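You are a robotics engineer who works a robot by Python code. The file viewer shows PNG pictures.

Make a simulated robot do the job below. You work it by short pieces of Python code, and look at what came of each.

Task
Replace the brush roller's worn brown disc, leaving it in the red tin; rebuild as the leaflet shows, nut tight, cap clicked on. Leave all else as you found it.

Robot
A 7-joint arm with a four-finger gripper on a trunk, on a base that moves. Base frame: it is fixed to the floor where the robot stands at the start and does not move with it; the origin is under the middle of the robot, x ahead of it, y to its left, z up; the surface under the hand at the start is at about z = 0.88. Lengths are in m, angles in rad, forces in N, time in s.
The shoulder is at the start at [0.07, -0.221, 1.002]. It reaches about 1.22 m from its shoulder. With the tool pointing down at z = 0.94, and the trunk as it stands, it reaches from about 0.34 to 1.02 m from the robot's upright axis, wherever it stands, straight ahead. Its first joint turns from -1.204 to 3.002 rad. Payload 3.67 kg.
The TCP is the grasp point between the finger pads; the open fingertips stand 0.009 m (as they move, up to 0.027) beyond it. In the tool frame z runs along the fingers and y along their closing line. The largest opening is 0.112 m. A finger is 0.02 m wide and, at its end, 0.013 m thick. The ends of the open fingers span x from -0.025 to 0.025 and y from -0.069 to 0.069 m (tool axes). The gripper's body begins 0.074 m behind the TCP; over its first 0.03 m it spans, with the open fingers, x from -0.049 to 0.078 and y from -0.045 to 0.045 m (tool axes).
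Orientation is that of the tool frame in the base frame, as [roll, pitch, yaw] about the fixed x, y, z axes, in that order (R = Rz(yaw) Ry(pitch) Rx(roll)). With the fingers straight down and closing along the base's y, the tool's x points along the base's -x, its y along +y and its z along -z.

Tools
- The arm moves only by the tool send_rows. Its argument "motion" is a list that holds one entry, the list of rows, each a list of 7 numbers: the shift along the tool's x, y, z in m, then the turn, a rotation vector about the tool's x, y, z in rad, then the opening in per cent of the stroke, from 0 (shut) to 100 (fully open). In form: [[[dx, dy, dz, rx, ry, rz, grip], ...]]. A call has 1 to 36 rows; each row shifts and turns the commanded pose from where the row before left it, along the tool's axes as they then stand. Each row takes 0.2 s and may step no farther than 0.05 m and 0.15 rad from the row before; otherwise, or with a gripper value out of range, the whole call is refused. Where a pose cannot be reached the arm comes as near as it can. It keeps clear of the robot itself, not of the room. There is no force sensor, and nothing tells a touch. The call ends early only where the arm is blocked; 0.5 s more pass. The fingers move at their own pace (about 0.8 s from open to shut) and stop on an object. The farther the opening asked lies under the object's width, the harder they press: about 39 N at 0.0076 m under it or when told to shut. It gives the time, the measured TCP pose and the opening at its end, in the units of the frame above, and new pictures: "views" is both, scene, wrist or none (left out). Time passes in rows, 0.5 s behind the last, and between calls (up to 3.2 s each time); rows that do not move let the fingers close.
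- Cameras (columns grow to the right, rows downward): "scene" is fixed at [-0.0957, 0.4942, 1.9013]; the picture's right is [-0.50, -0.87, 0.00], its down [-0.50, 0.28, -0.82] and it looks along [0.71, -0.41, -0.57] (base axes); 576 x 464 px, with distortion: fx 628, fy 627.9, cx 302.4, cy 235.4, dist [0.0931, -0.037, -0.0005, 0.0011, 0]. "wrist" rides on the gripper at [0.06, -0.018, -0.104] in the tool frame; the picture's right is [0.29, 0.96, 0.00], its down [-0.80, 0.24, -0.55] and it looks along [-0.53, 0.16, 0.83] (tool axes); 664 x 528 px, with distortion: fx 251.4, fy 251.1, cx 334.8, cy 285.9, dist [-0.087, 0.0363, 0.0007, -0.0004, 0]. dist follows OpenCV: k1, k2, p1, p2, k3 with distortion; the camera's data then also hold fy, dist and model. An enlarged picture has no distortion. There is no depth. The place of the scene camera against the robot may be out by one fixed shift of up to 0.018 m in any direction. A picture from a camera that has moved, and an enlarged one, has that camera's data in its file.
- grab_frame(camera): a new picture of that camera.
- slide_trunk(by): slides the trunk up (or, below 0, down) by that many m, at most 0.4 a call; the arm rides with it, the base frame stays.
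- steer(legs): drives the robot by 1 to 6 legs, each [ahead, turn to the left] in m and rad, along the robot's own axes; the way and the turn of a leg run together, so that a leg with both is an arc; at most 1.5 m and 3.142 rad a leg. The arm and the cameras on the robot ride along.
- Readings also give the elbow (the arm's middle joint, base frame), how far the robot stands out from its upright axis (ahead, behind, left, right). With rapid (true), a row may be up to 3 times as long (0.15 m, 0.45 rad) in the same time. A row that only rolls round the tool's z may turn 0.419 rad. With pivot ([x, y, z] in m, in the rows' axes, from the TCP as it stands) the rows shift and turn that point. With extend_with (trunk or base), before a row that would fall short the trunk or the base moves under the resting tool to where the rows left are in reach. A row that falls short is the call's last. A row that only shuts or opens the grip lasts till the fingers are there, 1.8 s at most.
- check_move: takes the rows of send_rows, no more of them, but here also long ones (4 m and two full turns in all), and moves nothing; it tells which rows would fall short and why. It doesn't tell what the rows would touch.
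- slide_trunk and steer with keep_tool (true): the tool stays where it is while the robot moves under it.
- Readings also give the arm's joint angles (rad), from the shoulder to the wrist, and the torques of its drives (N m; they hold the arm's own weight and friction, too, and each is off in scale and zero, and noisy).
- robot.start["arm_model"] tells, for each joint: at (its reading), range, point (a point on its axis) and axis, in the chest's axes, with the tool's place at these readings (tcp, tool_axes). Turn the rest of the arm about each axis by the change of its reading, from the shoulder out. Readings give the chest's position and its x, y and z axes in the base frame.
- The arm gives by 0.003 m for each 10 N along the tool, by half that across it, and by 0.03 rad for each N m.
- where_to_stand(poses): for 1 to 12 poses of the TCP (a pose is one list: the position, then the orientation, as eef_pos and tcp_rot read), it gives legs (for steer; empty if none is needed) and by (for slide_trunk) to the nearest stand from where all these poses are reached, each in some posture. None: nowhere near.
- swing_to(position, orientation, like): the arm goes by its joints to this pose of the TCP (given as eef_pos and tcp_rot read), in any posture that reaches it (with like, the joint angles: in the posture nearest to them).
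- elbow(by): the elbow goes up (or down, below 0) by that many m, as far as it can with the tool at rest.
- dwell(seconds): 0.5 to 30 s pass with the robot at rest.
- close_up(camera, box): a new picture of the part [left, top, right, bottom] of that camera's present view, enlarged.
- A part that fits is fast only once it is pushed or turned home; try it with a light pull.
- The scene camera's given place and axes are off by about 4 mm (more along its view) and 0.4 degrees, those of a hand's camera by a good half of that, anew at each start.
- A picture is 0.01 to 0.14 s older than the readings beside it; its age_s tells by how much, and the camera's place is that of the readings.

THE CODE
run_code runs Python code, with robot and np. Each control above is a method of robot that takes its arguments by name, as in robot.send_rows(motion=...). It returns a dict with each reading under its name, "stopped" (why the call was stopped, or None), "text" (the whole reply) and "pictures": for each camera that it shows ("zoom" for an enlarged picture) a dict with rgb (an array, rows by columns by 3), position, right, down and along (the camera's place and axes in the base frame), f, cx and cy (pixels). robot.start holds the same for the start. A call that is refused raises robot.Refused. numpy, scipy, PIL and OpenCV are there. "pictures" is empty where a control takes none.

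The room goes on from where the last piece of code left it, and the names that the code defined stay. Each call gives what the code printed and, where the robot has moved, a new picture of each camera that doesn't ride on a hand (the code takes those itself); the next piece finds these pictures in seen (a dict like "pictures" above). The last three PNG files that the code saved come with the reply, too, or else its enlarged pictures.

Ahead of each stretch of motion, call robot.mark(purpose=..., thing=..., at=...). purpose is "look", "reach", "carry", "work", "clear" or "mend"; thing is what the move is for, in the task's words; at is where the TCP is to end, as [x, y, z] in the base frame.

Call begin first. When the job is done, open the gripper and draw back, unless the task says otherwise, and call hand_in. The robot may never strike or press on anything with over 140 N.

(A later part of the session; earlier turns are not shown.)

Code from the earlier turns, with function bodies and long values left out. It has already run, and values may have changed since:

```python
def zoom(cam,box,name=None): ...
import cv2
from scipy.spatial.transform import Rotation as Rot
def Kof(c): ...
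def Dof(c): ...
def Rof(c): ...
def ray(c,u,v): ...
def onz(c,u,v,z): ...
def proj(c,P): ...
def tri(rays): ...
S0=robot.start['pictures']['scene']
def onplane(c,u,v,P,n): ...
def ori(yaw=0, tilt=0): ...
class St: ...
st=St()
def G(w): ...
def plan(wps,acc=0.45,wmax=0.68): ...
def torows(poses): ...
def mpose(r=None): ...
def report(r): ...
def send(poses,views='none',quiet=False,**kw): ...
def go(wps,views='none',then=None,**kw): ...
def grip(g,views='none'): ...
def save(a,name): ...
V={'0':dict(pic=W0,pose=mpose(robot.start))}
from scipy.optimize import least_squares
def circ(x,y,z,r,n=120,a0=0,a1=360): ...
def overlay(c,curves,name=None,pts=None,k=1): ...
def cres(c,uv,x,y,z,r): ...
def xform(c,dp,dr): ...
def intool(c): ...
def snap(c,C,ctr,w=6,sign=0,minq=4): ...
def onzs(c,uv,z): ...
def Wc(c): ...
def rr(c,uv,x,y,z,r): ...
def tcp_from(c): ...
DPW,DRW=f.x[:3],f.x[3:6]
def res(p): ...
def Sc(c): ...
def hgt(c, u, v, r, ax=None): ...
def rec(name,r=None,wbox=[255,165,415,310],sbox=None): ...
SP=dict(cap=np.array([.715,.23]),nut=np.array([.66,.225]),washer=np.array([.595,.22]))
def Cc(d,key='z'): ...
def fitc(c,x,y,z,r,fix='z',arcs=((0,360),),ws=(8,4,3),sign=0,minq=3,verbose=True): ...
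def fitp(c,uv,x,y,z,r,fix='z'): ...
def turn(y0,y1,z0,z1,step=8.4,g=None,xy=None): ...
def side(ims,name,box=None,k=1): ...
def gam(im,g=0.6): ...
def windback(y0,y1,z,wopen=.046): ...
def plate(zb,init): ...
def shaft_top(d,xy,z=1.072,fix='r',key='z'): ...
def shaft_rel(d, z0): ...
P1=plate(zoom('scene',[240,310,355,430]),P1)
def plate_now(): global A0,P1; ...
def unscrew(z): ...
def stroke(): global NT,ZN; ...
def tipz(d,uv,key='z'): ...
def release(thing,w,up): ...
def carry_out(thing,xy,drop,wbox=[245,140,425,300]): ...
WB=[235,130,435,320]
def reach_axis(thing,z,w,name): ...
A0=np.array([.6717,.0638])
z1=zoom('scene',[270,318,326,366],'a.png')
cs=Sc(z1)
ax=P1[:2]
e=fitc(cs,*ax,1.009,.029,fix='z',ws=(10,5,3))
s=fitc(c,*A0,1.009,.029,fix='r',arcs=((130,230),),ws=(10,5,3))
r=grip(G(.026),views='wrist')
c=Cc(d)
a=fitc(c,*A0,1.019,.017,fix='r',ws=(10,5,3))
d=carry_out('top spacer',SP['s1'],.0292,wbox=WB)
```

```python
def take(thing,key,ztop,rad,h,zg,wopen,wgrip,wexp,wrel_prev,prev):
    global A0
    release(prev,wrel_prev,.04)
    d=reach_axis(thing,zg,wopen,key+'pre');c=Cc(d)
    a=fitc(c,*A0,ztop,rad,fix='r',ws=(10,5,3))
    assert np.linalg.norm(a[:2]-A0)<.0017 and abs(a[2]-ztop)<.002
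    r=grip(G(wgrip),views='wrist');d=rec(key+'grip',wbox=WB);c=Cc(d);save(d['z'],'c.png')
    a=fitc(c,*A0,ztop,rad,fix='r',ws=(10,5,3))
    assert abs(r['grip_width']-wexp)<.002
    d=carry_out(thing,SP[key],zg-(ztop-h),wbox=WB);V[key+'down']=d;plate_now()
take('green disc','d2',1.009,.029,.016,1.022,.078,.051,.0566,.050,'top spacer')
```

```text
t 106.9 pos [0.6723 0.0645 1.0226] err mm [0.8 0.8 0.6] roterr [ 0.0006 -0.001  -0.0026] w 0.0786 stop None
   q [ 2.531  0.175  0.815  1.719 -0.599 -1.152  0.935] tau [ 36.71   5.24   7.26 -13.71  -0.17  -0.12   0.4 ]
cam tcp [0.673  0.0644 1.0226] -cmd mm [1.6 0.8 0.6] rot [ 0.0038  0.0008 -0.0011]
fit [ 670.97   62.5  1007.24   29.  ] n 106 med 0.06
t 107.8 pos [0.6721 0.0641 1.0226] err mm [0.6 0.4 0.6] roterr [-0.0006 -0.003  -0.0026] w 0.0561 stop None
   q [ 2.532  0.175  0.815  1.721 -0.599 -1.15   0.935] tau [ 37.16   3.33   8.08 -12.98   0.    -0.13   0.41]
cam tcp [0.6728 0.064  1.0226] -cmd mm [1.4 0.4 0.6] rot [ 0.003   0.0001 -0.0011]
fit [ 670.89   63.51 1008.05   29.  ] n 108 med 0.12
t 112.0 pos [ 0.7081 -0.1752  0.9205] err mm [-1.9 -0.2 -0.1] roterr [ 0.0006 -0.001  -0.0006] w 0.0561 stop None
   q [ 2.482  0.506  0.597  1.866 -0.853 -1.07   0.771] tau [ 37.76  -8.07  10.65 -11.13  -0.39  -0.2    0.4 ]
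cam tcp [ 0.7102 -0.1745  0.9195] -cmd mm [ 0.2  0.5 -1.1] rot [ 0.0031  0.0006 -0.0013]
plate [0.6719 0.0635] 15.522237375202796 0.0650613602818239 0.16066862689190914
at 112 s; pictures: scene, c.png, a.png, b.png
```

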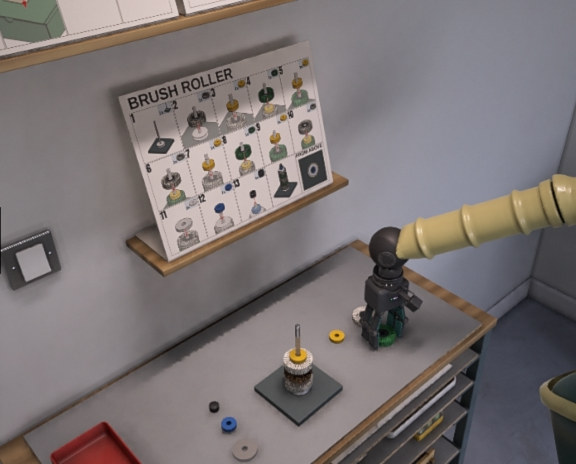

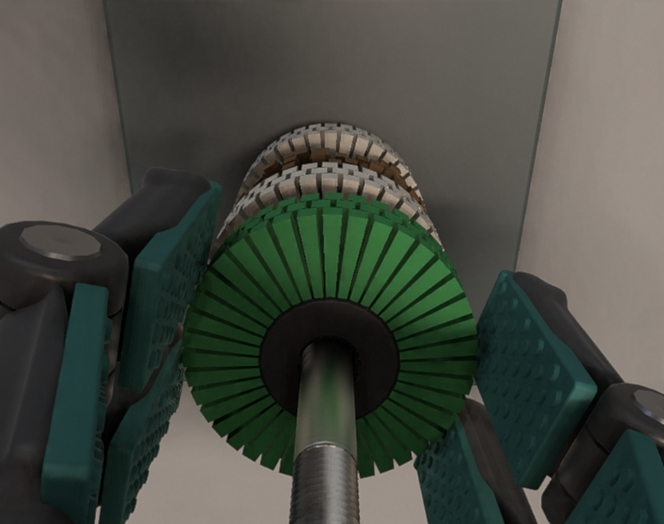

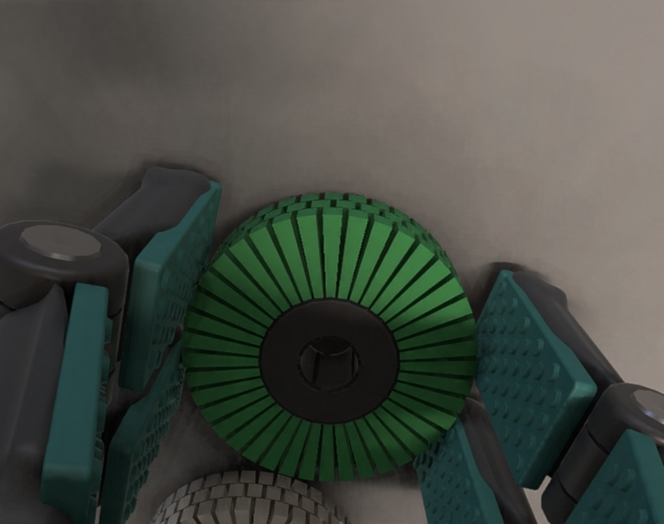

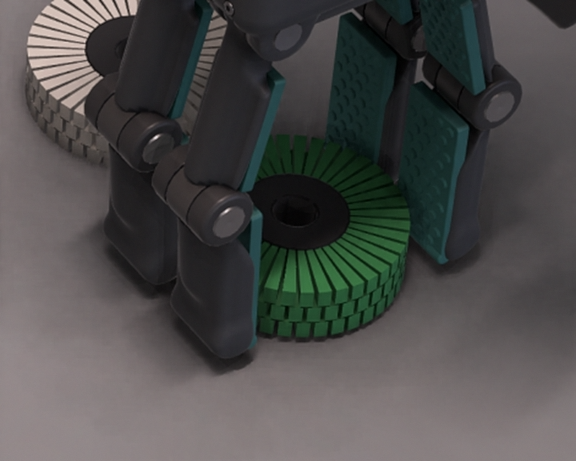

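```python
z1=zoom('scene',[270,325,326,385]);cs=Sc(z1);ax=P1[:2]
a=fitc(cs,*ax,0.993,.017,fix='z',ws=(16,8,3));e=fitc(cs,*ax,0.983,.029,fix='z',ws=(10,5,3))
assert np.linalg.norm(a[:2]-ax)<.0015
take('second spacer','s2',0.993,.017,.010,1.012,.052,.026,.0313,.074,'green disc')
```

```text
fit [671.91  63.5  993.    16.85] n 110 med 0.04
fit [671.58  63.71 983.    28.82] n 114 med 0.11
t 116.3 pos [0.6712 0.0643 1.0114] err mm [-0.3  0.6 -0.6] roterr [-0.0026 -0.001  -0.0026] w 0.0514 stop None
   q [ 2.522  0.171  0.81   1.73  -0.606 -1.136  0.941] tau [ 38.81   4.53   7.7  -12.93  -0.27  -0.16   0.24]
cam tcp [0.6717 0.064  1.0121] -cmd mm [0.3 0.3 0.1] rot [ 0.0006  0.0013 -0.003 ]
fit [670.64  62.89 992.88  17.  ] n 106 med 0.06
t 117.4 pos [0.6712 0.064  1.0113] err mm [-0.3  0.3 -0.7] roterr [-0.0026  0.001  -0.0026] w 0.0312 stop None
   q [ 2.522  0.171  0.81   1.73  -0.606 -1.136  0.941] tau [ 36.86   4.91   7.62 -13.58  -0.22  -0.17   0.35]
cam tcp [0.6717 0.0637 1.012 ] -cmd mm [0.2 0.1 0. ] rot [ 0.0009  0.0018 -0.003 ]
fit [671.42  63.38 992.88  17.  ] n 102 med 0.1
t 121.2 pos [ 0.6899 -0.0854  0.9211] err mm [-0.1 -0.4  0.5] roterr [-0.0026  0.001  -0.0026] w 0.0312 stop None
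   q [ 2.475  0.374  0.654  1.878 -0.787 -1.023  0.869] tau [ 39.79  -3.98   9.83 -11.55  -0.21  -0.21   0.37]
cam tcp [ 0.6899 -0.0842  0.9211] -cmd mm [-0.1  0.8  0.5] rot [ 0.0012  0.0014 -0.0015]
plate [0.6719 0.0635] 15.576827464479681 0.06506414677356533 0.1686057157078008
at 121 s; pictures: scene, c.png, a.png, b.png
```

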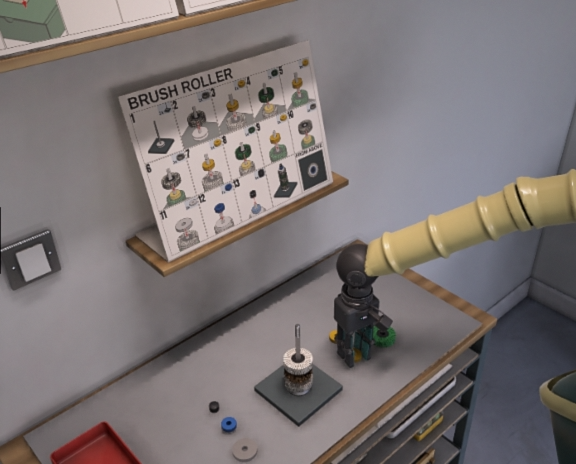

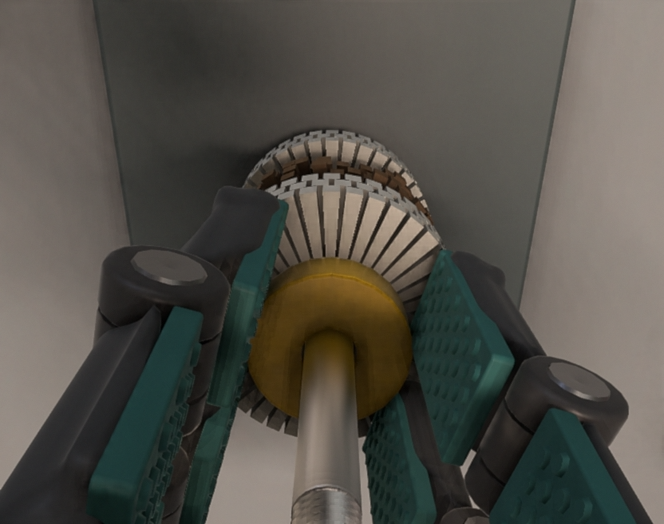

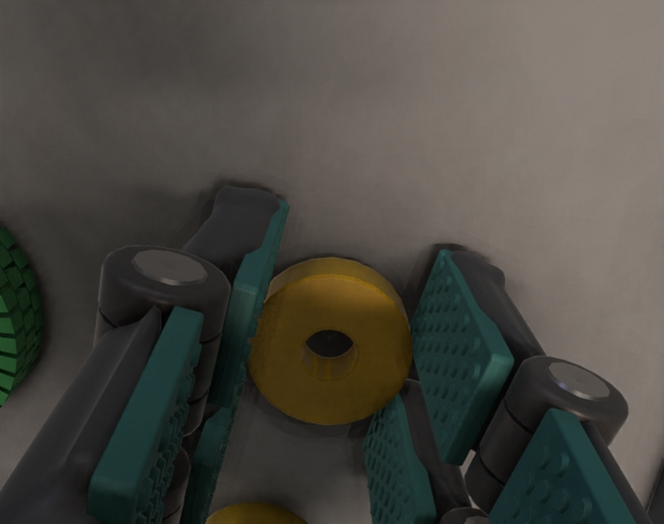

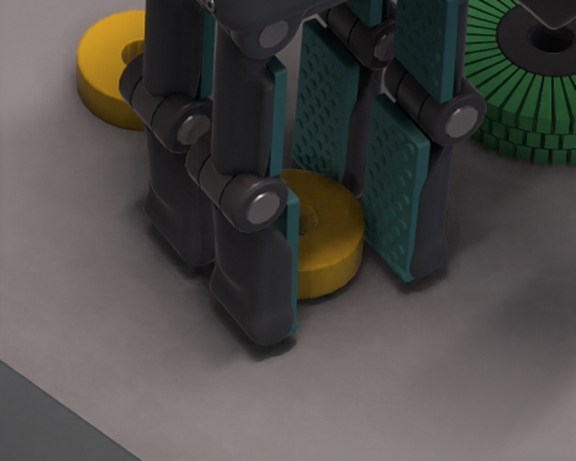

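```python
def toolcam_scene(d,key='zs',usecmd=True):
    c=dict(Sc(d[key]));p,R=d['cmd'] if usecmd else tcp_from(d['pic'])
    c['position']=R.inv().apply(np.array(c['position'])-p);c['right'],c['down'],c['along']=R.inv().apply(Rof(c));return c
cw=xform(intool(V['2']['pic']),DPW,DRW);cs=toolcam_scene(V['1'],'zs',False)
print('pivot +y',tri([ray(cw,513,410),ray(cs,248,197)]))
print('pivot -y',tri([ray(cw,201,355),ray(cs,378,149)]))
for uv in [(300,366),(400,385)]:
    o,dd=ray(cw,*uv);print([np.round((o+dd*(x-o[0])/dd[0])*1e3,1) for x in (.025,.028,.031)])
for uv in [(285,188),(340,163)]:
    o,dd=ray(cs,*uv);print([np.round((o+dd*(x-o[0])/dd[0])*1e3,1) for x in (.025,.028,.031)])
save(gam(cv2.resize(V['1']['zs']['rgb'][60:300,130:430],None,fx=3,fy=3,interpolation=cv2.INTER_CUBIC),.5),'a.png')
save(gam(zoom('wrist',[230,330,480,450])['rgb'],.5),'b.png')
z1=zoom('scene',[268,345,330,402],'c.png')
```

```text
pivot +y (array([ 0.0258,  0.029 , -0.0778]), [np.float64(0.0007041452053928023), np.float64(0.0007041452053927517)])
pivot -y (array([ 0.0207, -0.0298, -0.0742]), [np.float64(0.0003681163332348482), np.float64(0.0003681163332348439)])
[array([ 25. , -12.6, -75.1]), array([ 28. , -12.9, -77.4]), array([ 31. , -13.3, -79.8])]
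[array([ 25. ,   6. , -75.1]), array([ 28. ,   4.1, -77.4]), array([ 31. ,   2.1, -79.8])]
[array([ 25. ,  13.1, -76.1]), array([ 28. ,  15.2, -78.8]), array([ 31. ,  17.3, -81.5])]
[array([ 25. , -10.2, -78.4]), array([ 28. ,  -8. , -81.1]), array([ 31. ,  -5.8, -83.9])]
at 121 s; pictures: a.png, b.png, c.png
```

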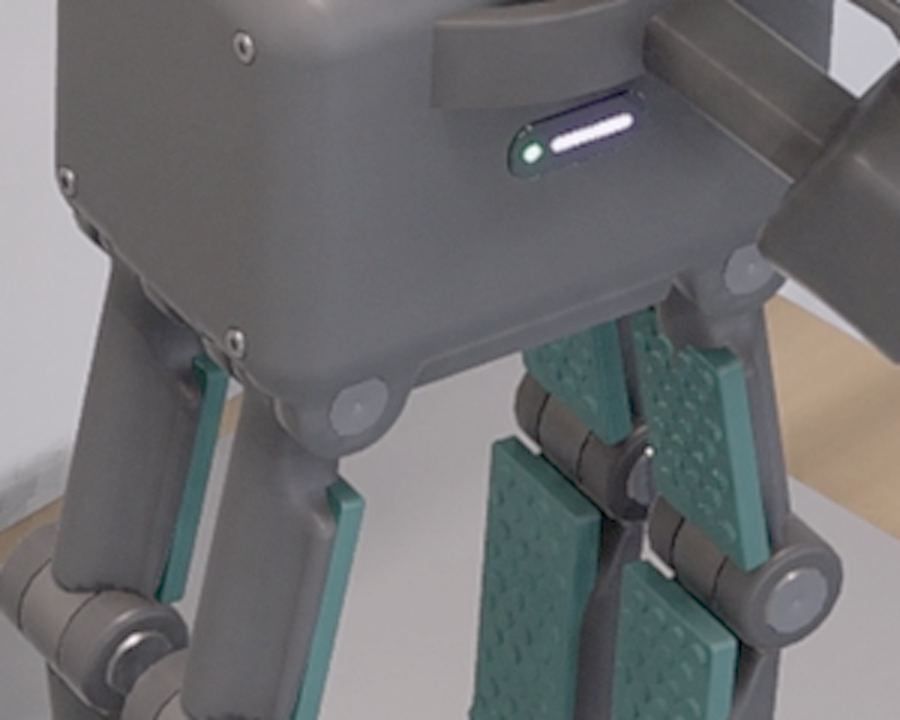

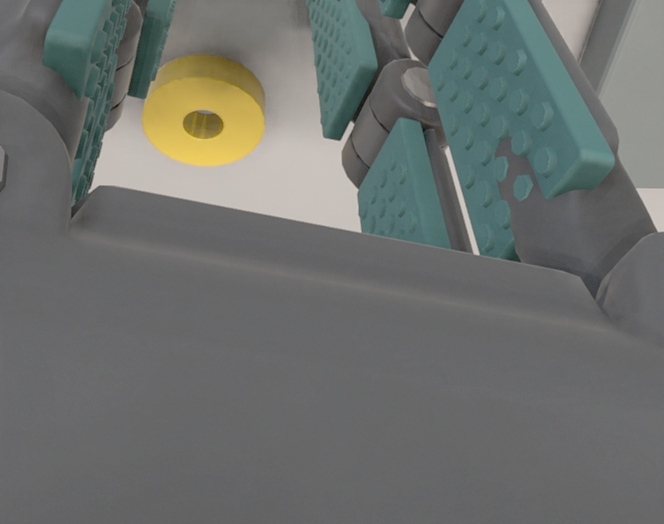

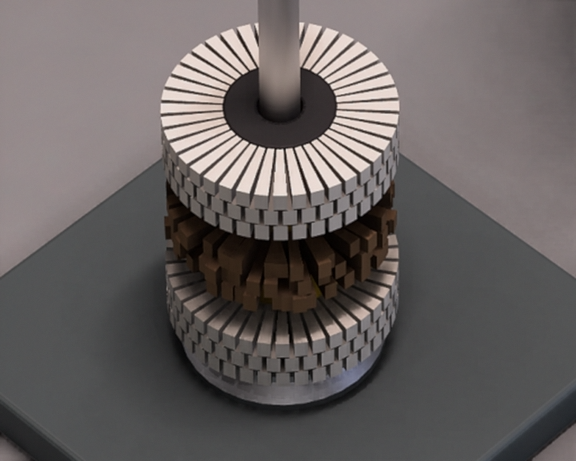

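```python
take('middle white disc','d3',0.983,.029,.016,1.0012,.078,.051,.0563,.050,'second spacer')
```

```text
t 125.4 pos [0.6722 0.0645 0.9989] err mm [ 0.7  0.8 -2.3] roterr [-0.0006  0.001  -0.0026] w 0.0779 stop None
   q [ 2.513  0.169  0.805  1.738 -0.613 -1.117  0.946] tau [ 37.92   5.76   6.76 -13.42  -0.3   -0.19   0.38]
cam tcp [0.6719 0.0656 0.9995] -cmd mm [ 0.4  1.9 -1.7] rot [ 0.0013  0.003  -0.0021]
fit [670.91  62.66 983.09  29.  ] n 108 med 0.06
t 126.5 pos [0.6724 0.0641 0.9989] err mm [ 0.9  0.4 -2.3] roterr [-0.0006  0.001  -0.0026] w 0.0561 stop None
   q [ 2.513  0.169  0.805  1.738 -0.613 -1.119  0.946] tau [ 38.44   5.39   7.85 -12.65  -0.26  -0.15   0.36]
cam tcp [0.6721 0.0652 0.9995] -cmd mm [ 0.6  1.5 -1.7] rot [ 0.0012  0.0035 -0.0021]
fit [671.11  63.47 983.45  29.  ] n 110 med 0.06
t 131.1 pos [ 0.6387 -0.1766  0.9262] err mm [-1.3 -1.6  0.4] roterr [-0.0006  0.001  -0.0026] w 0.0561 stop None
   q [ 2.578  0.555  0.581  2.033 -0.878 -1.047  0.857] tau [ 33.53 -10.3   10.3  -10.38  -0.17  -0.23   0.37]
cam tcp [ 0.639  -0.1741  0.9256] -cmd mm [-1.   0.9 -0.2] rot [ 0.0014  0.0016 -0.0023]
plate [0.6718 0.0635] 15.489059713869953 0.06506836460092945 0.1535834353070739
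at 131 s; pictures: scene, c.png, a.png, b.png
```

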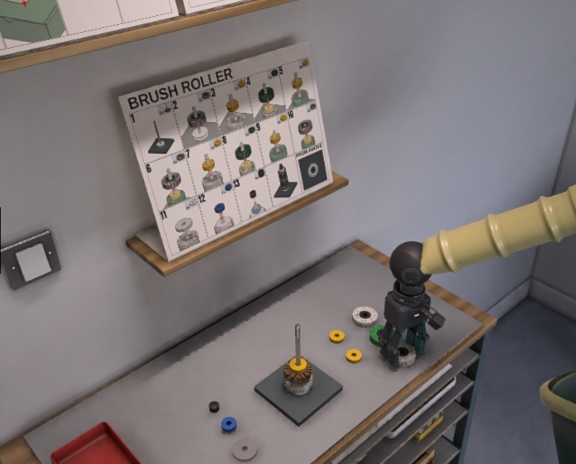

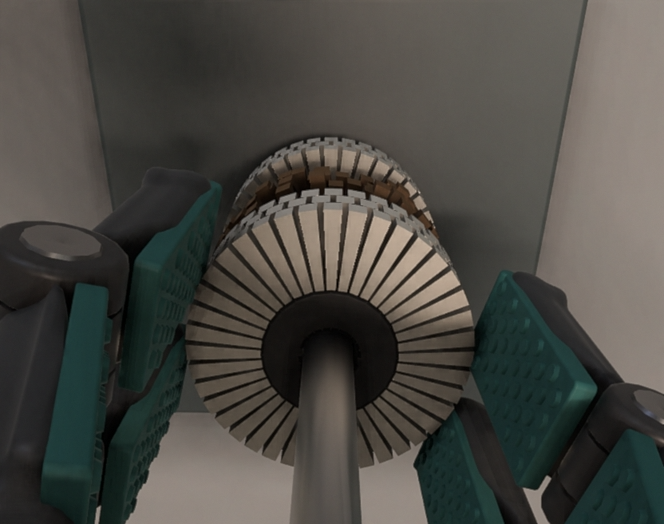

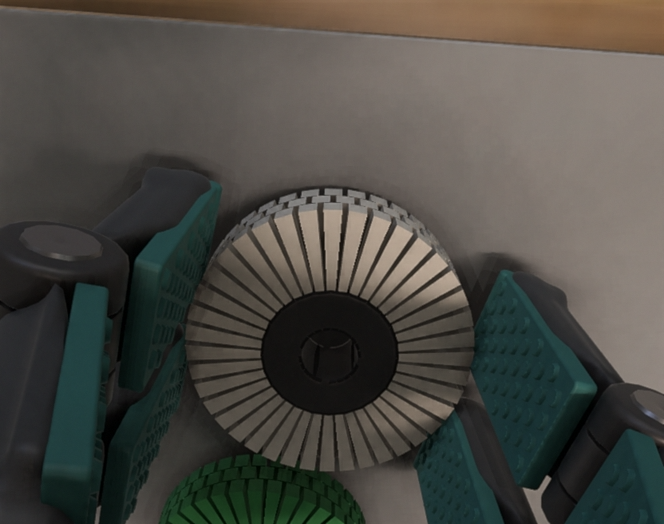

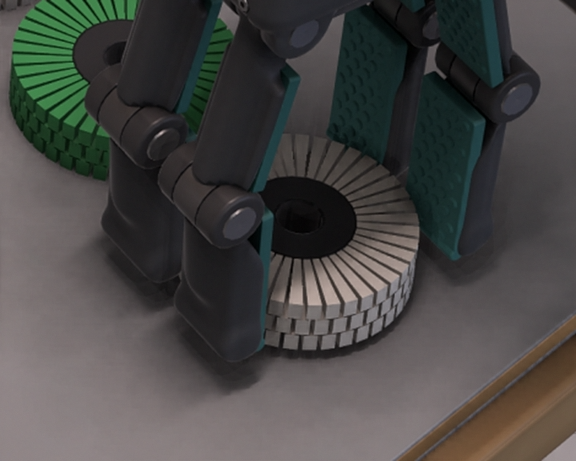

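```python
def rowto(p0,R0,p,R,g=50): return [*R0.inv().apply(np.array(p)-p0),*(R0.inv()*R).as_rotvec(),g]
def chk(seq):
    p,R=st.p,st.R;rows=[]
    for q,Q in seq: rows.append([float(a) for a in rowto(p,R,q,Q)]);p,R=np.array(q,float),Q
    print(robot.check_move(motion=[rows])['text'])
T45=ori(0,45);print(T45.as_matrix())
chk([([.62,-.175,1.03],ori(0,15)),([.60,.064,1.065],T45),([.67,.064,.9955],T45),([.67,.064,1.14],T45),([.62,-.085,1.12],T45),([.62,-.085,.93],T45),([.60,.064,1.065],T45),([.67,.064,.98],T45),([.67,.064,1.14],T45),([.69,.46,1.1],ori(13,45)),([.69,.46,.935],ori(13,45))])
z1=zoom('scene',[268,345,330,402],'a.png');cs=Sc(z1);ax=P1[:2]
a=fitc(cs,*ax,0.967,.017,fix='z',ws=(16,8,3))
zt2=zoom('scene',[35,410,155,464],'b.png')
c2=Wc(V['2']['pic']);c1=Wc(V['1']['pic'])
print(tri([ray(c2,524.5,311),ray(c1,570,306),ray(Sc(S0),105,423)]))
print(tri([ray(c2,568,236.5),ray(c1,618,240)]))
print(tri([ray(c2,590,324),ray(c1,641,321),ray(Sc(S0),51,455)]))
save(cv2.resize(V['2']['pic']['rgb'][140:360,500:664],None,fx=4,fy=4,interpolation=cv2.INTER_CUBIC),'c.png')
```

```text
[[-0.7071  0.      0.7071]
 [ 0.      1.      0.    ]
 [-0.7071  0.     -0.7071]]
every row is in reach
fit [671.82  63.88 967.    16.86] n 109 med 0.06
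(array([0.7679, 0.426 , 0.9014]), [np.float64(0.002168893231129908), np.float64(0.008821847382962052), np.float64(0.010928057192176866)])
(array([0.639 , 0.4293, 0.866 ]), [np.float64(0.001317060393756082), np.float64(0.001317060393756058)])
(array([0.7448, 0.5294, 0.9213]), [np.float64(0.0026382489943565313), np.float64(0.002694472230051624), np.float64(0.0004994745562776774)])
at 131 s; pictures: scene, a.png, b.png, c.png
```

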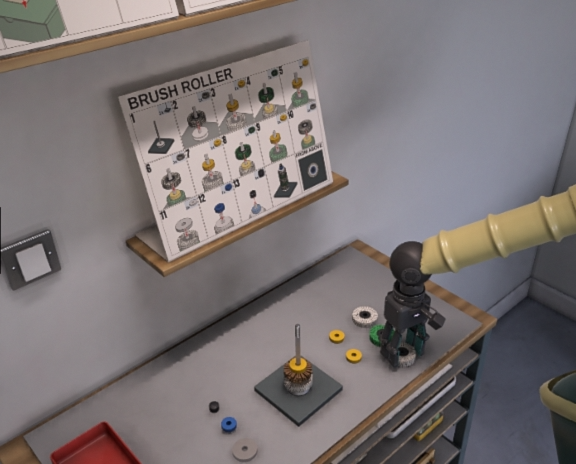

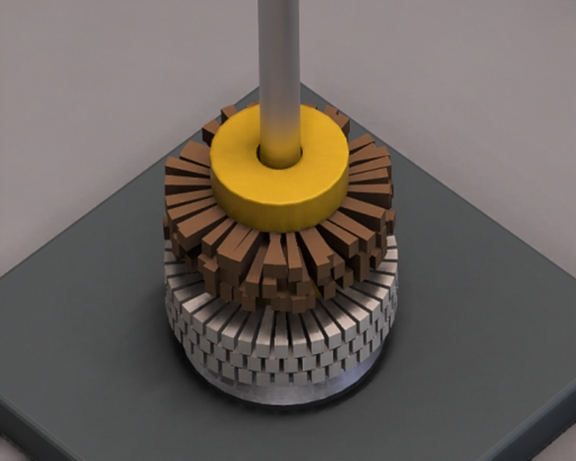

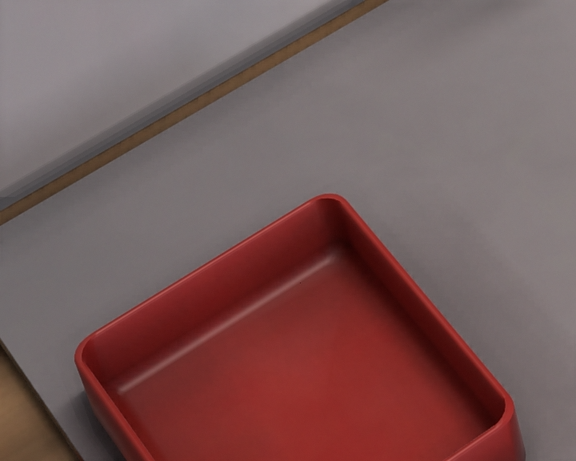

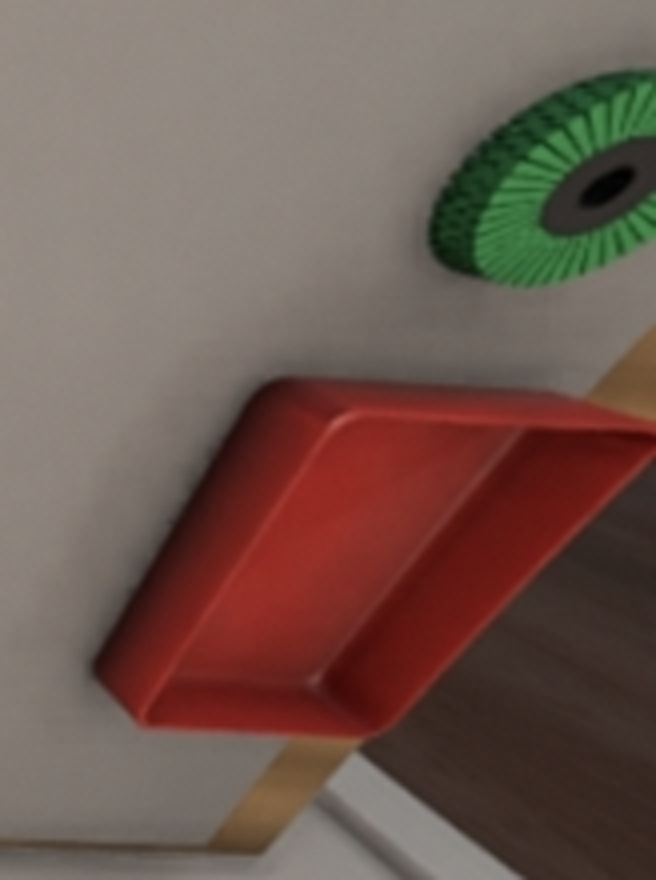

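```python
release('middle white disc',.074,.04)
x,y=st.p[:2];GS=np.array([A0[0]-.002,A0[1],0.9958])
robot.mark(purpose='reach',thing='third spacer',at=list(GS))
r=go([dict(p=[x,y,0.97],v=0.15,r=0.02),dict(p=[.605,-.10,1.05],R=ori(0,22),r=0.04,g=G(.054),gat=.3),dict(p=[.60,A0[1],1.066],R=T45,r=0.035),dict(p=GS+[-.013,0,.013],v=0.12)],views='wrist')
d=rec('s3pre',wbox=[235,150,435,330],sbox=[258,325,338,389]);save(d['pic'],'c.png');print(r['elbow'])
```

```text
t 134.9 pos [0.6564 0.0648 1.0101] err mm [-0.   1.1  1.3] roterr [-0.0025  0.0034 -0.0019] w 0.0539 stop None
   q [ 2.613  0.215  0.892  2.145 -1.689 -0.916  1.88 ] tau [ 30.88   4.55   8.   -11.99  -1.19  -0.51   0.51]
cam tcp [0.6558 0.0657 1.0112] -cmd mm [-0.6  2.1  2.4] rot [-0.0017  0.0048 -0.0011]
[0.3503, -0.3054, 1.4323]
at 135 s; pictures: scene, a.png, b.png, c.png
```

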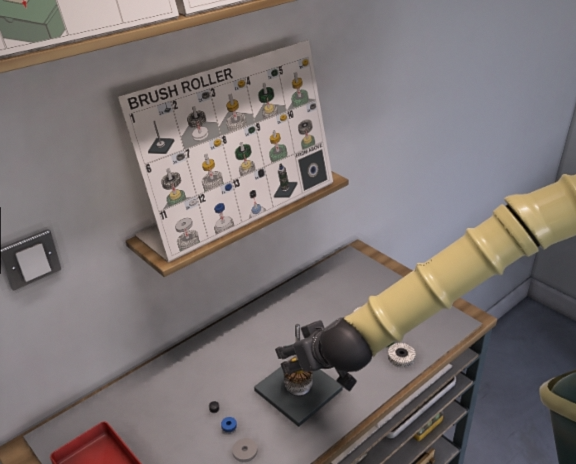

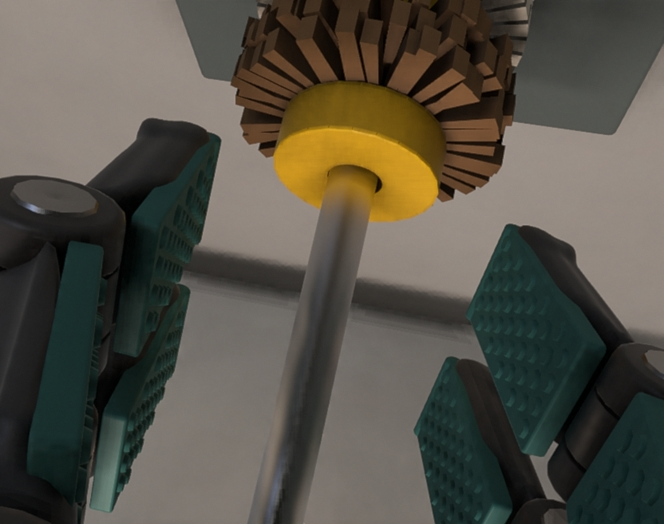

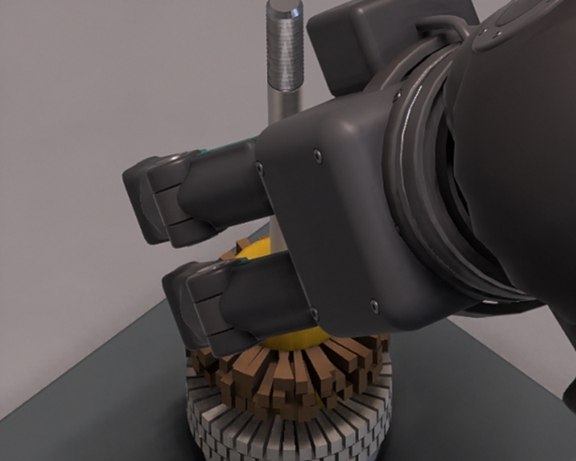

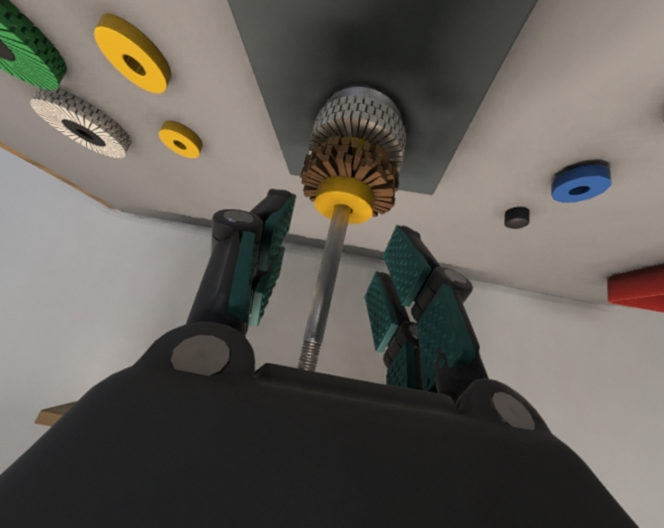

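```python
c=Cc(d)
a=fitp(c,[(274,160),(300,133),(350,127),(400,145),(437,180),(430,207),(400,221),(295,195)],*A0,.967,.01685,'r')
a=fitc(c,*a,fix='r',ws=(5,3))
print('bottom',hgt(c,360,81,.017,a[:2]))
overlay(c,[circ(*a),circ(a[0],a[1],a[2]-.01,.017),np.array([st.p+st.R.apply([.025,s*.027,.0245]) for s in (1,-1)])],'a.png',k=1.5)
print('corner now',st.p+st.R.apply([.025,0,.026]))
```

```text
fitp [669.35  62.68 966.79  16.85] [-0.28 -0.26  0.64 -0.15 -0.15 -0.24  0.26  0.15]
fit [670.28  62.59 966.26  16.85] n 108 med 0.07
bottom 0.9564352756663044
corner now [0.6572 0.0637 0.9727]
at 135 s; pictures: a.png
```

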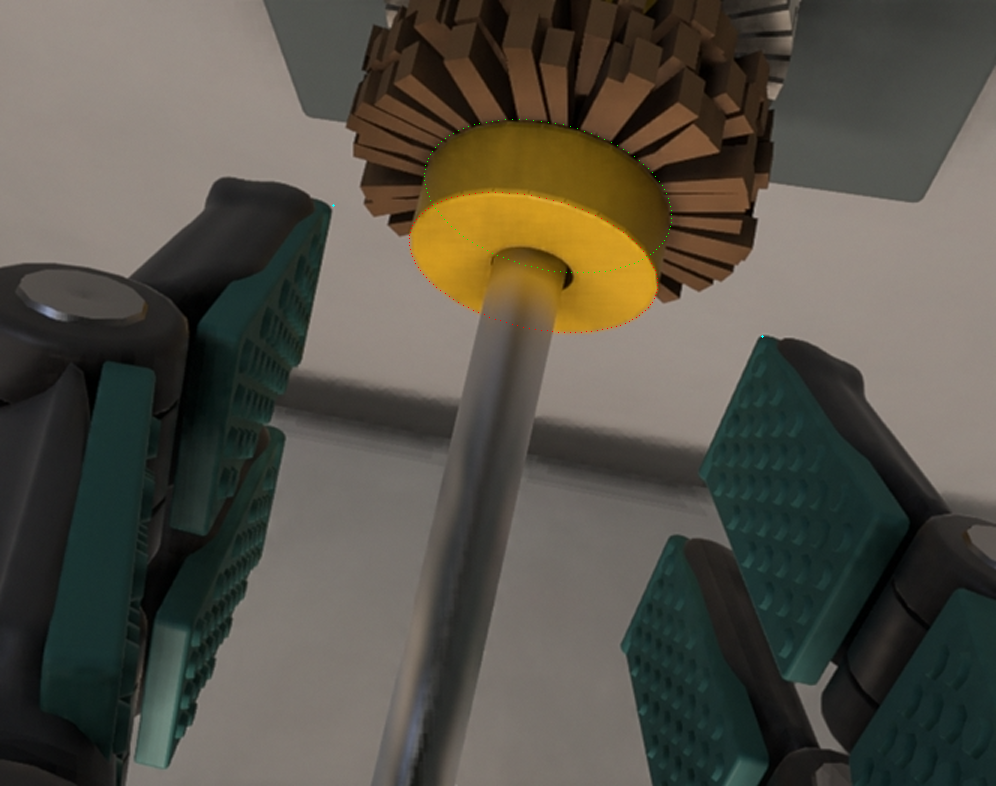

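```python
GS=np.array([.6699,.0624,.9946])
r=go([dict(p=GS,v=0.05)],then=G(.028),views='wrist')
d=rec('s3grip',wbox=[235,150,435,330],sbox=[258,325,338,389]);c=Cc(d)
a=fitc(c,.6703,.0626,.9663,.01685,fix='r',ws=(8,5,3));plate_now()
```

```text
t 136.3 pos [0.6701 0.0633 0.9947] err mm [0.2 0.9 0.1] roterr [-0.0011  0.0034 -0.0005] w 0.0319 stop None
   q [ 2.587  0.204  0.869  2.133 -1.73  -0.901  1.899] tau [ 31.14   5.53   7.49 -11.63  -1.03  -0.67   0.4 ]
cam tcp [0.6708 0.0632 0.9959] -cmd mm [0.9 0.8 1.3] rot [-0.0001  0.0066  0.0018]
fit [670.33  61.99 968.04  16.85] n 111 med 0.19
plate [0.672  0.0636] 15.62883701253722 0.06494735684499928 0.07555949473282697
at 136 s; pictures: scene, a.png, b.png
```

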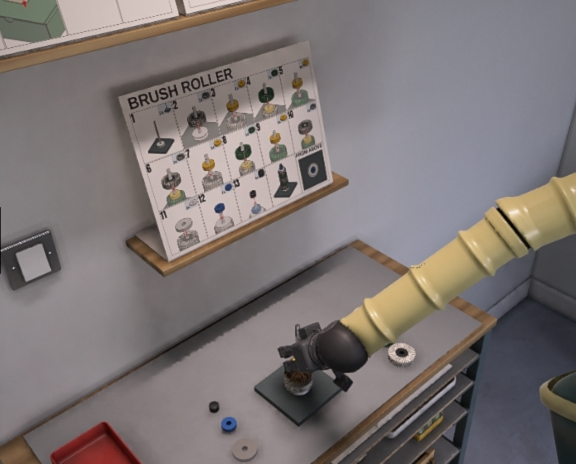

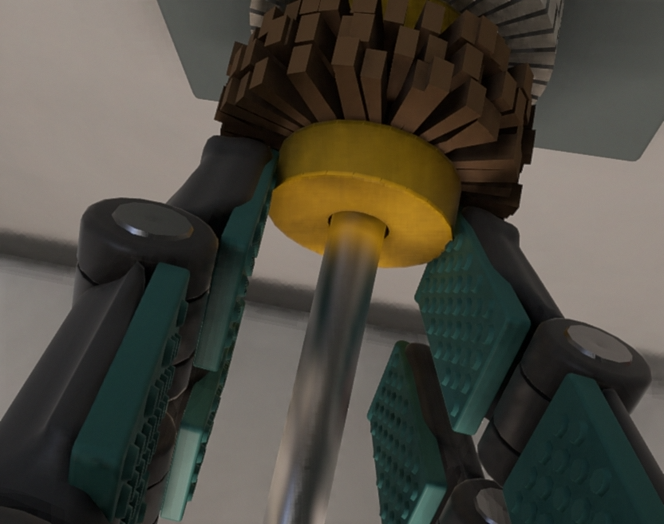

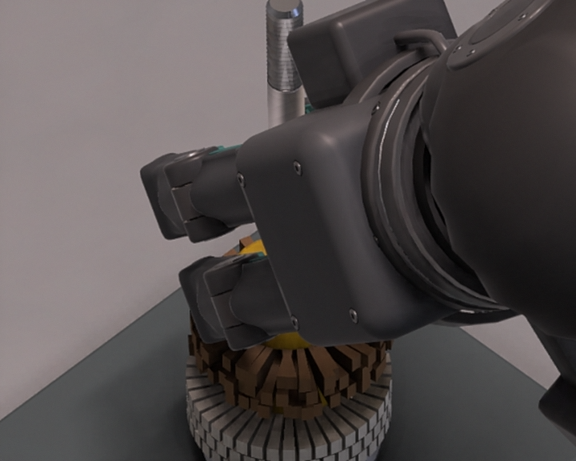

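```python
def circ3(p,r,n=120,a0=0,a1=360,dz=0):
    return Rot.from_rotvec([p[3],p[4],0]).apply(circ(0,0,dz,r,n,a0,a1))+p[:3]
def fit3(c,p,parts,ws=(6,4,3),minq=2,prior=.3,verbose=True):
    """parts: (radius,dz,a0,a1); p: x,y,z,rx,ry"""
    p=np.array(p,float)
    def dirs(E):
        q=cv2.undistortPointsIter(E.reshape(-1,1,2),Kof(c),Dof(c),None,None,(3,100,1e-9))[:,0];return np.c_[q,np.ones(len(q))]@Rof(c)
    o=np.array(c['position'])
    for w in ws:
        Ds=[dirs(snap(c,circ3(p,r,max(8,int((b-a)/3)),a,b,dz),p[:3],w,0,minq)) for r,dz,a,b in parts]
        def F(q):
            R=Rot.from_rotvec([q[3],q[4],0]);oo=R.inv().apply(o-q[:3]);out=[]
            for D,(r,dz,a,b) in zip(Ds,parts):
                D=R.inv().apply(D);P=oo+D*((dz-oo[2])/D[:,2])[:,None];out.append((np.hypot(P[:,0],P[:,1])-r)*1e3)
            return np.r_[np.concatenate(out),q[3:]/prior*.1]
        f=least_squares(F,p,loss='cauchy',f_scale=.15,x_scale=[1e-3]*3+[.02]*2);p=f.x
    if verbose: print('fit3',np.round(p[:3]*1e3,2),'tilt deg',np.round(np.degrees(p[3:]),1),'med',np.round(np.median(np.abs(f.fun)),2),len(f.fun))
    return p
q=fit3(c,[.6703,.062,.967,0,0],[(.01685,0,0,360),(.017,-.01,110,250)])
x,y=SP['s3'];robot.mark(purpose='carry',thing='third spacer',at=[x,y,0.930])
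r=go([dict(p=[GS[0]+.0004,GS[1]+.0004,1.01],v=.05),dict(p=[GS[0]+.0006,GS[1]+.0006,1.123],v=.10)],views='wrist')
d=rec('s3up',wbox=[235,130,435,310],sbox=[258,290,338,354]);c=Cc(d)
q=fit3(c,[*st.p[:2],st.p[2]-.0275,0,0],[(.01685,0,0,360),(.017,-.01,110,250)],ws=(12,6,4,3));plate_now()
overlay(c,[circ3(q,.01685),circ3(q,.017,dz=-.01)],'c.png');
```

```text
fit3 [674.22  62.75 965.96] tilt deg [ 0.1 -2. ] med 0.19 162
t 138.4 pos [0.6709 0.0644 1.1232] err mm [0.4 1.4 0.2] roterr [-0.004   0.0044 -0.0014] w 0.0317 stop None
   q [ 2.691  0.279  0.958  2.012 -1.463 -0.981  1.595] tau [ 29.58   2.65   6.9  -14.13  -1.29  -0.2    0.31]
cam tcp [0.6716 0.0652 1.124 ] -cmd mm [1.1 2.2 1. ] rot [-0.0028  0.005  -0.0002]
fit3 [ 675.73   63.28 1094.12] tilt deg [-0.9 -2.6] med 0.13 168
plate [0.6721 0.0635] 15.636734518890403 0.06493138783711205 0.07039198318468248
at 138 s; pictures: scene, a.png, b.png, c.png
```

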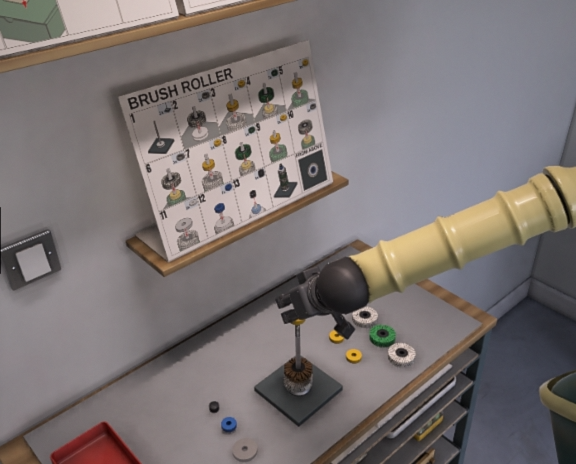

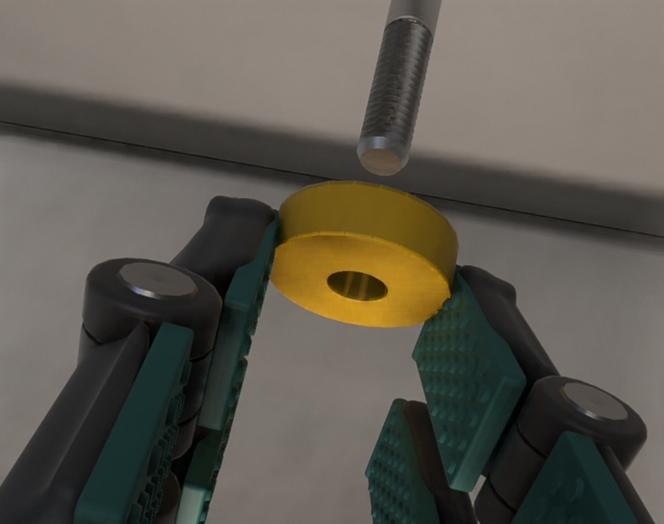

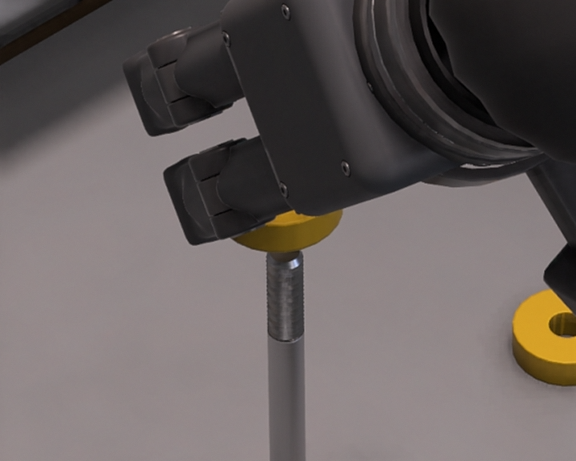

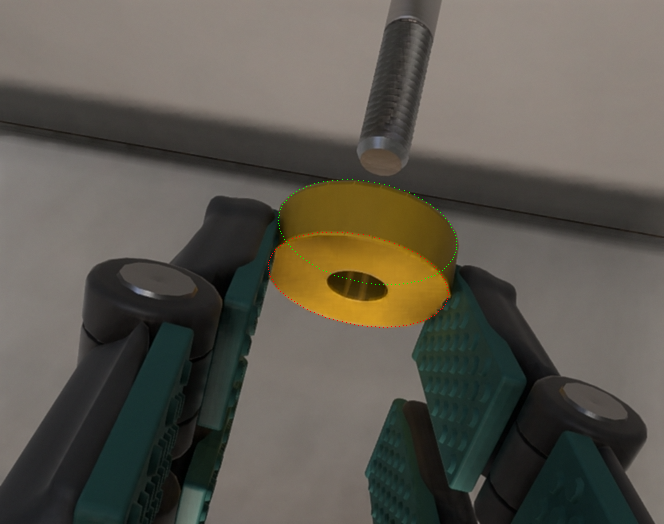

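```python
r=go([dict(p=[x,y,1.128],r=0.06),dict(p=[x,y,0.945]),dict(p=[x,y,0.9297],v=0.04)],views='wrist')
d=rec('s3down',wbox=[235,130,435,310]);c=Cc(d);save(d['pic'],'c.png')
q=fit3(c,[x+.003,y,st.p[2]-.0285,0,0],[(.01685,0,0,360),(.017,-.01,110,250)],ws=(12,6,4,3))
```

```text
t 141.2 pos [ 0.6187 -0.0843  0.9283] err mm [-1.3  0.7 -1.4] roterr [-0.0011  0.0004 -0.0067] w 0.0317 stop None
   q [ 2.498  0.553  0.81   2.416 -2.04  -1.044  1.948] tau [30.87 -6.96  9.75 -8.26 -1.13 -0.62  0.41]
cam tcp [ 0.6198 -0.0843  0.9296] -cmd mm [-0.2  0.7 -0.1] rot [ 0.0003  0.002  -0.0067]
fit3 [623.22 -84.99 902.04] tilt deg [-1.1 -1. ] med 0.07 168
at 141 s; pictures: scene, a.png, b.png, c.png
```

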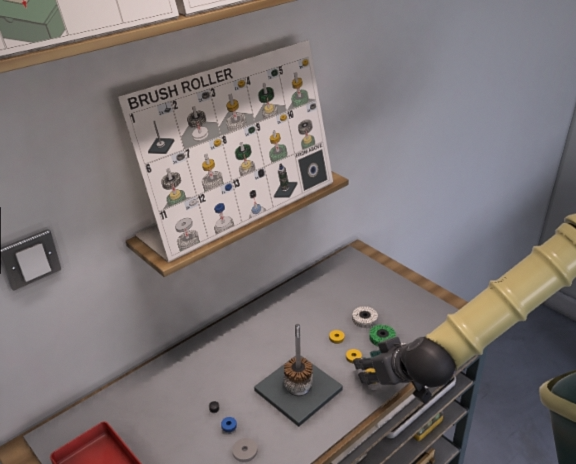

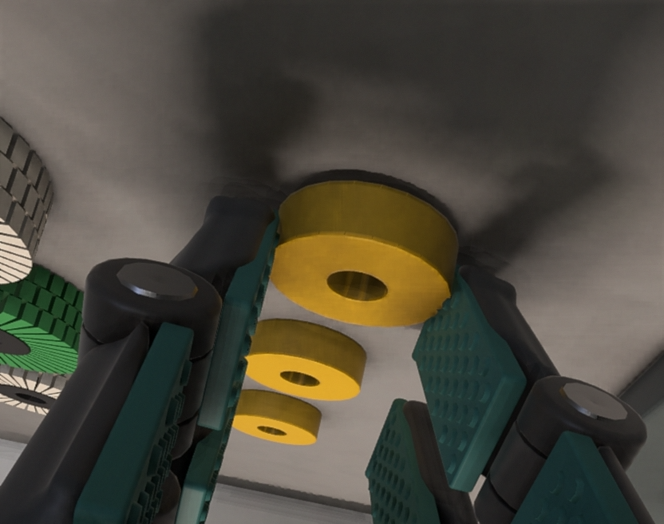

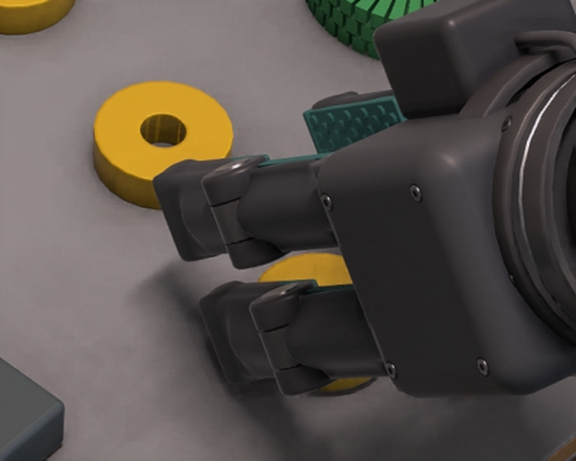

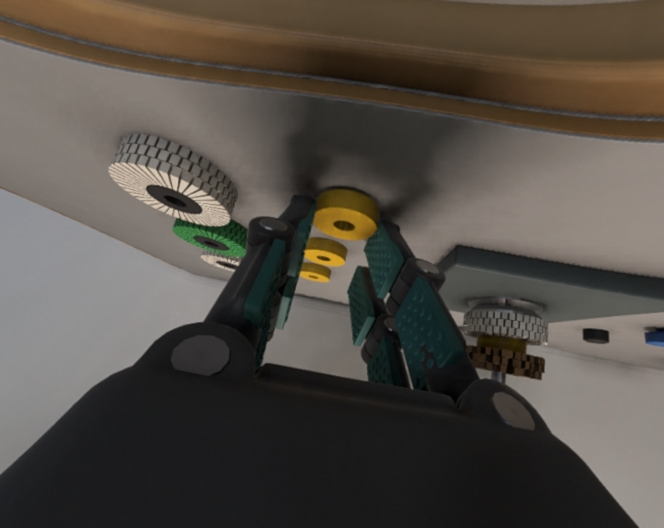

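```python
zside=zoom('wrist',[455,285,560,390],'c.png')
release('third spacer',.050,.04)
GB=np.array([.6705,.0626,.9797])
robot.mark(purpose='reach',thing='worn brown disc',at=list(GB))
r=go([dict(p=[x-.012,y,0.985],v=0.15,r=0.03),dict(p=[.602,GB[1],1.048],r=0.035,g=G(.08),gat=.05),dict(p=GB+[-.015,0,.015],v=.12),dict(p=GB,v=0.06)],views='wrist')
d=rec('bpre',wbox=[215,120,455,330],sbox=[258,335,338,399])
```

```text
t 144.6 pos [0.6695 0.0623 0.9797] err mm [-1.  -0.3  0. ] roterr [-0.0011  0.0004 -0.0067] w 0.0802 stop None
   q [ 2.478  0.265  0.953  2.143 -1.803 -1.023  1.909] tau [ 33.88   2.78   9.7  -11.39  -1.15  -0.66   0.31]
cam tcp [0.6696 0.0634 0.9795] -cmd mm [-0.9  0.8 -0.2] rot [ 0.0014  0.0014 -0.0033]
at 145 s; pictures: scene, c.png, a.png, b.png
```

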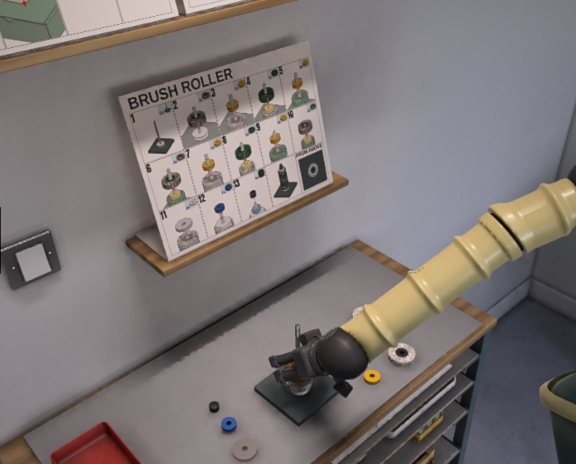

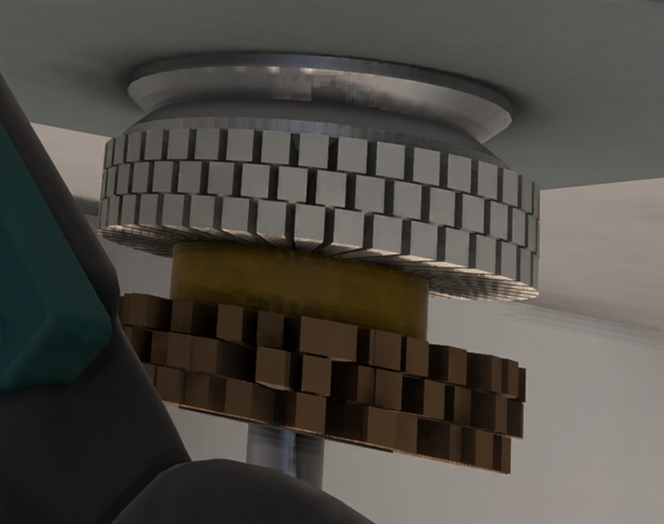

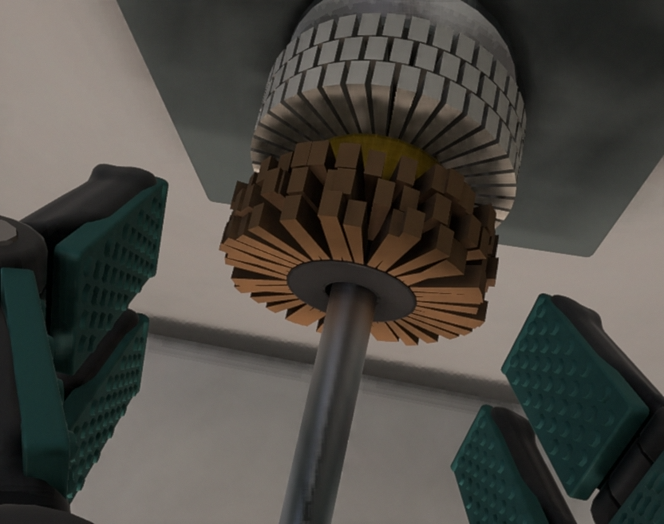

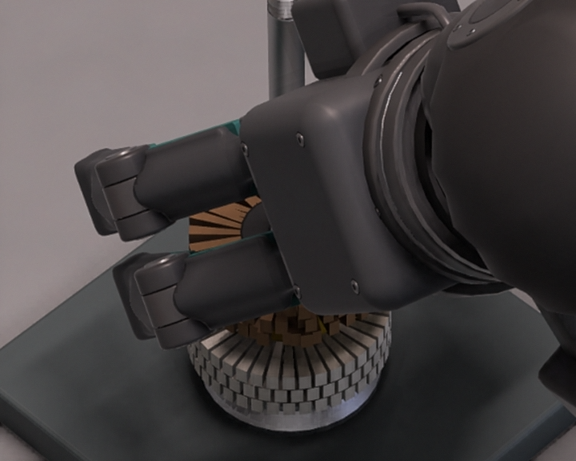

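```python
c=Cc(d)
hub=fitc(Cc(V['d3down']),*SP['d3'],V['d3down']['cmd'][0][2]-.018,.013,fix='z',ws=(10,5,3))
a=fitp(c,[(287,277),(310,263),(350,262),(390,275),(416,300),(400,319),(310,305)],*GB[:2],.957,hub[3],'z')
a=fitc(c,*a,fix='z',ws=(4,3))
assert abs(a[1]-GB[1])<.002 and abs(a[0]-GB[0])<.004
r=grip(G(.048),views='wrist');d=rec('bgrip',wbox=[215,120,455,330],sbox=[258,335,338,399]);c=Cc(d)
a=fitc(c,*a,fix='z',ws=(8,4,3));plate_now()
```

```text
fit [ 639.9  -175.15  907.8    14.  ] n 120 med 0.05
fitp [674.05  63.43 957.    14.12] [ 0.03 -0.32  0.29  0.08 -0.19  0.04  0.07]
fit [673.64  63.15 957.    14.24] n 105 med 0.17
t 145.2 pos [0.6696 0.0626 0.9798] err mm [-0.9  0.   0.1] roterr [ 0.0018  0.0004 -0.0058] w 0.0562 stop None
   q [ 2.478  0.265  0.953  2.143 -1.805 -1.021  1.911] tau [ 33.58   2.67   8.44 -11.14  -1.12  -0.78   0.34]
cam tcp [0.6697 0.0636 0.9796] -cmd mm [-0.8  1.  -0.1] rot [ 0.0035  0.0014 -0.003 ]
fit [672.61  62.49 957.    14.16] n 105 med 0.22
plate [0.6721 0.0634] 15.704075317585225 0.06498508332139628 0.09821542888191481
at 145 s; pictures: scene, a.png, b.png
```

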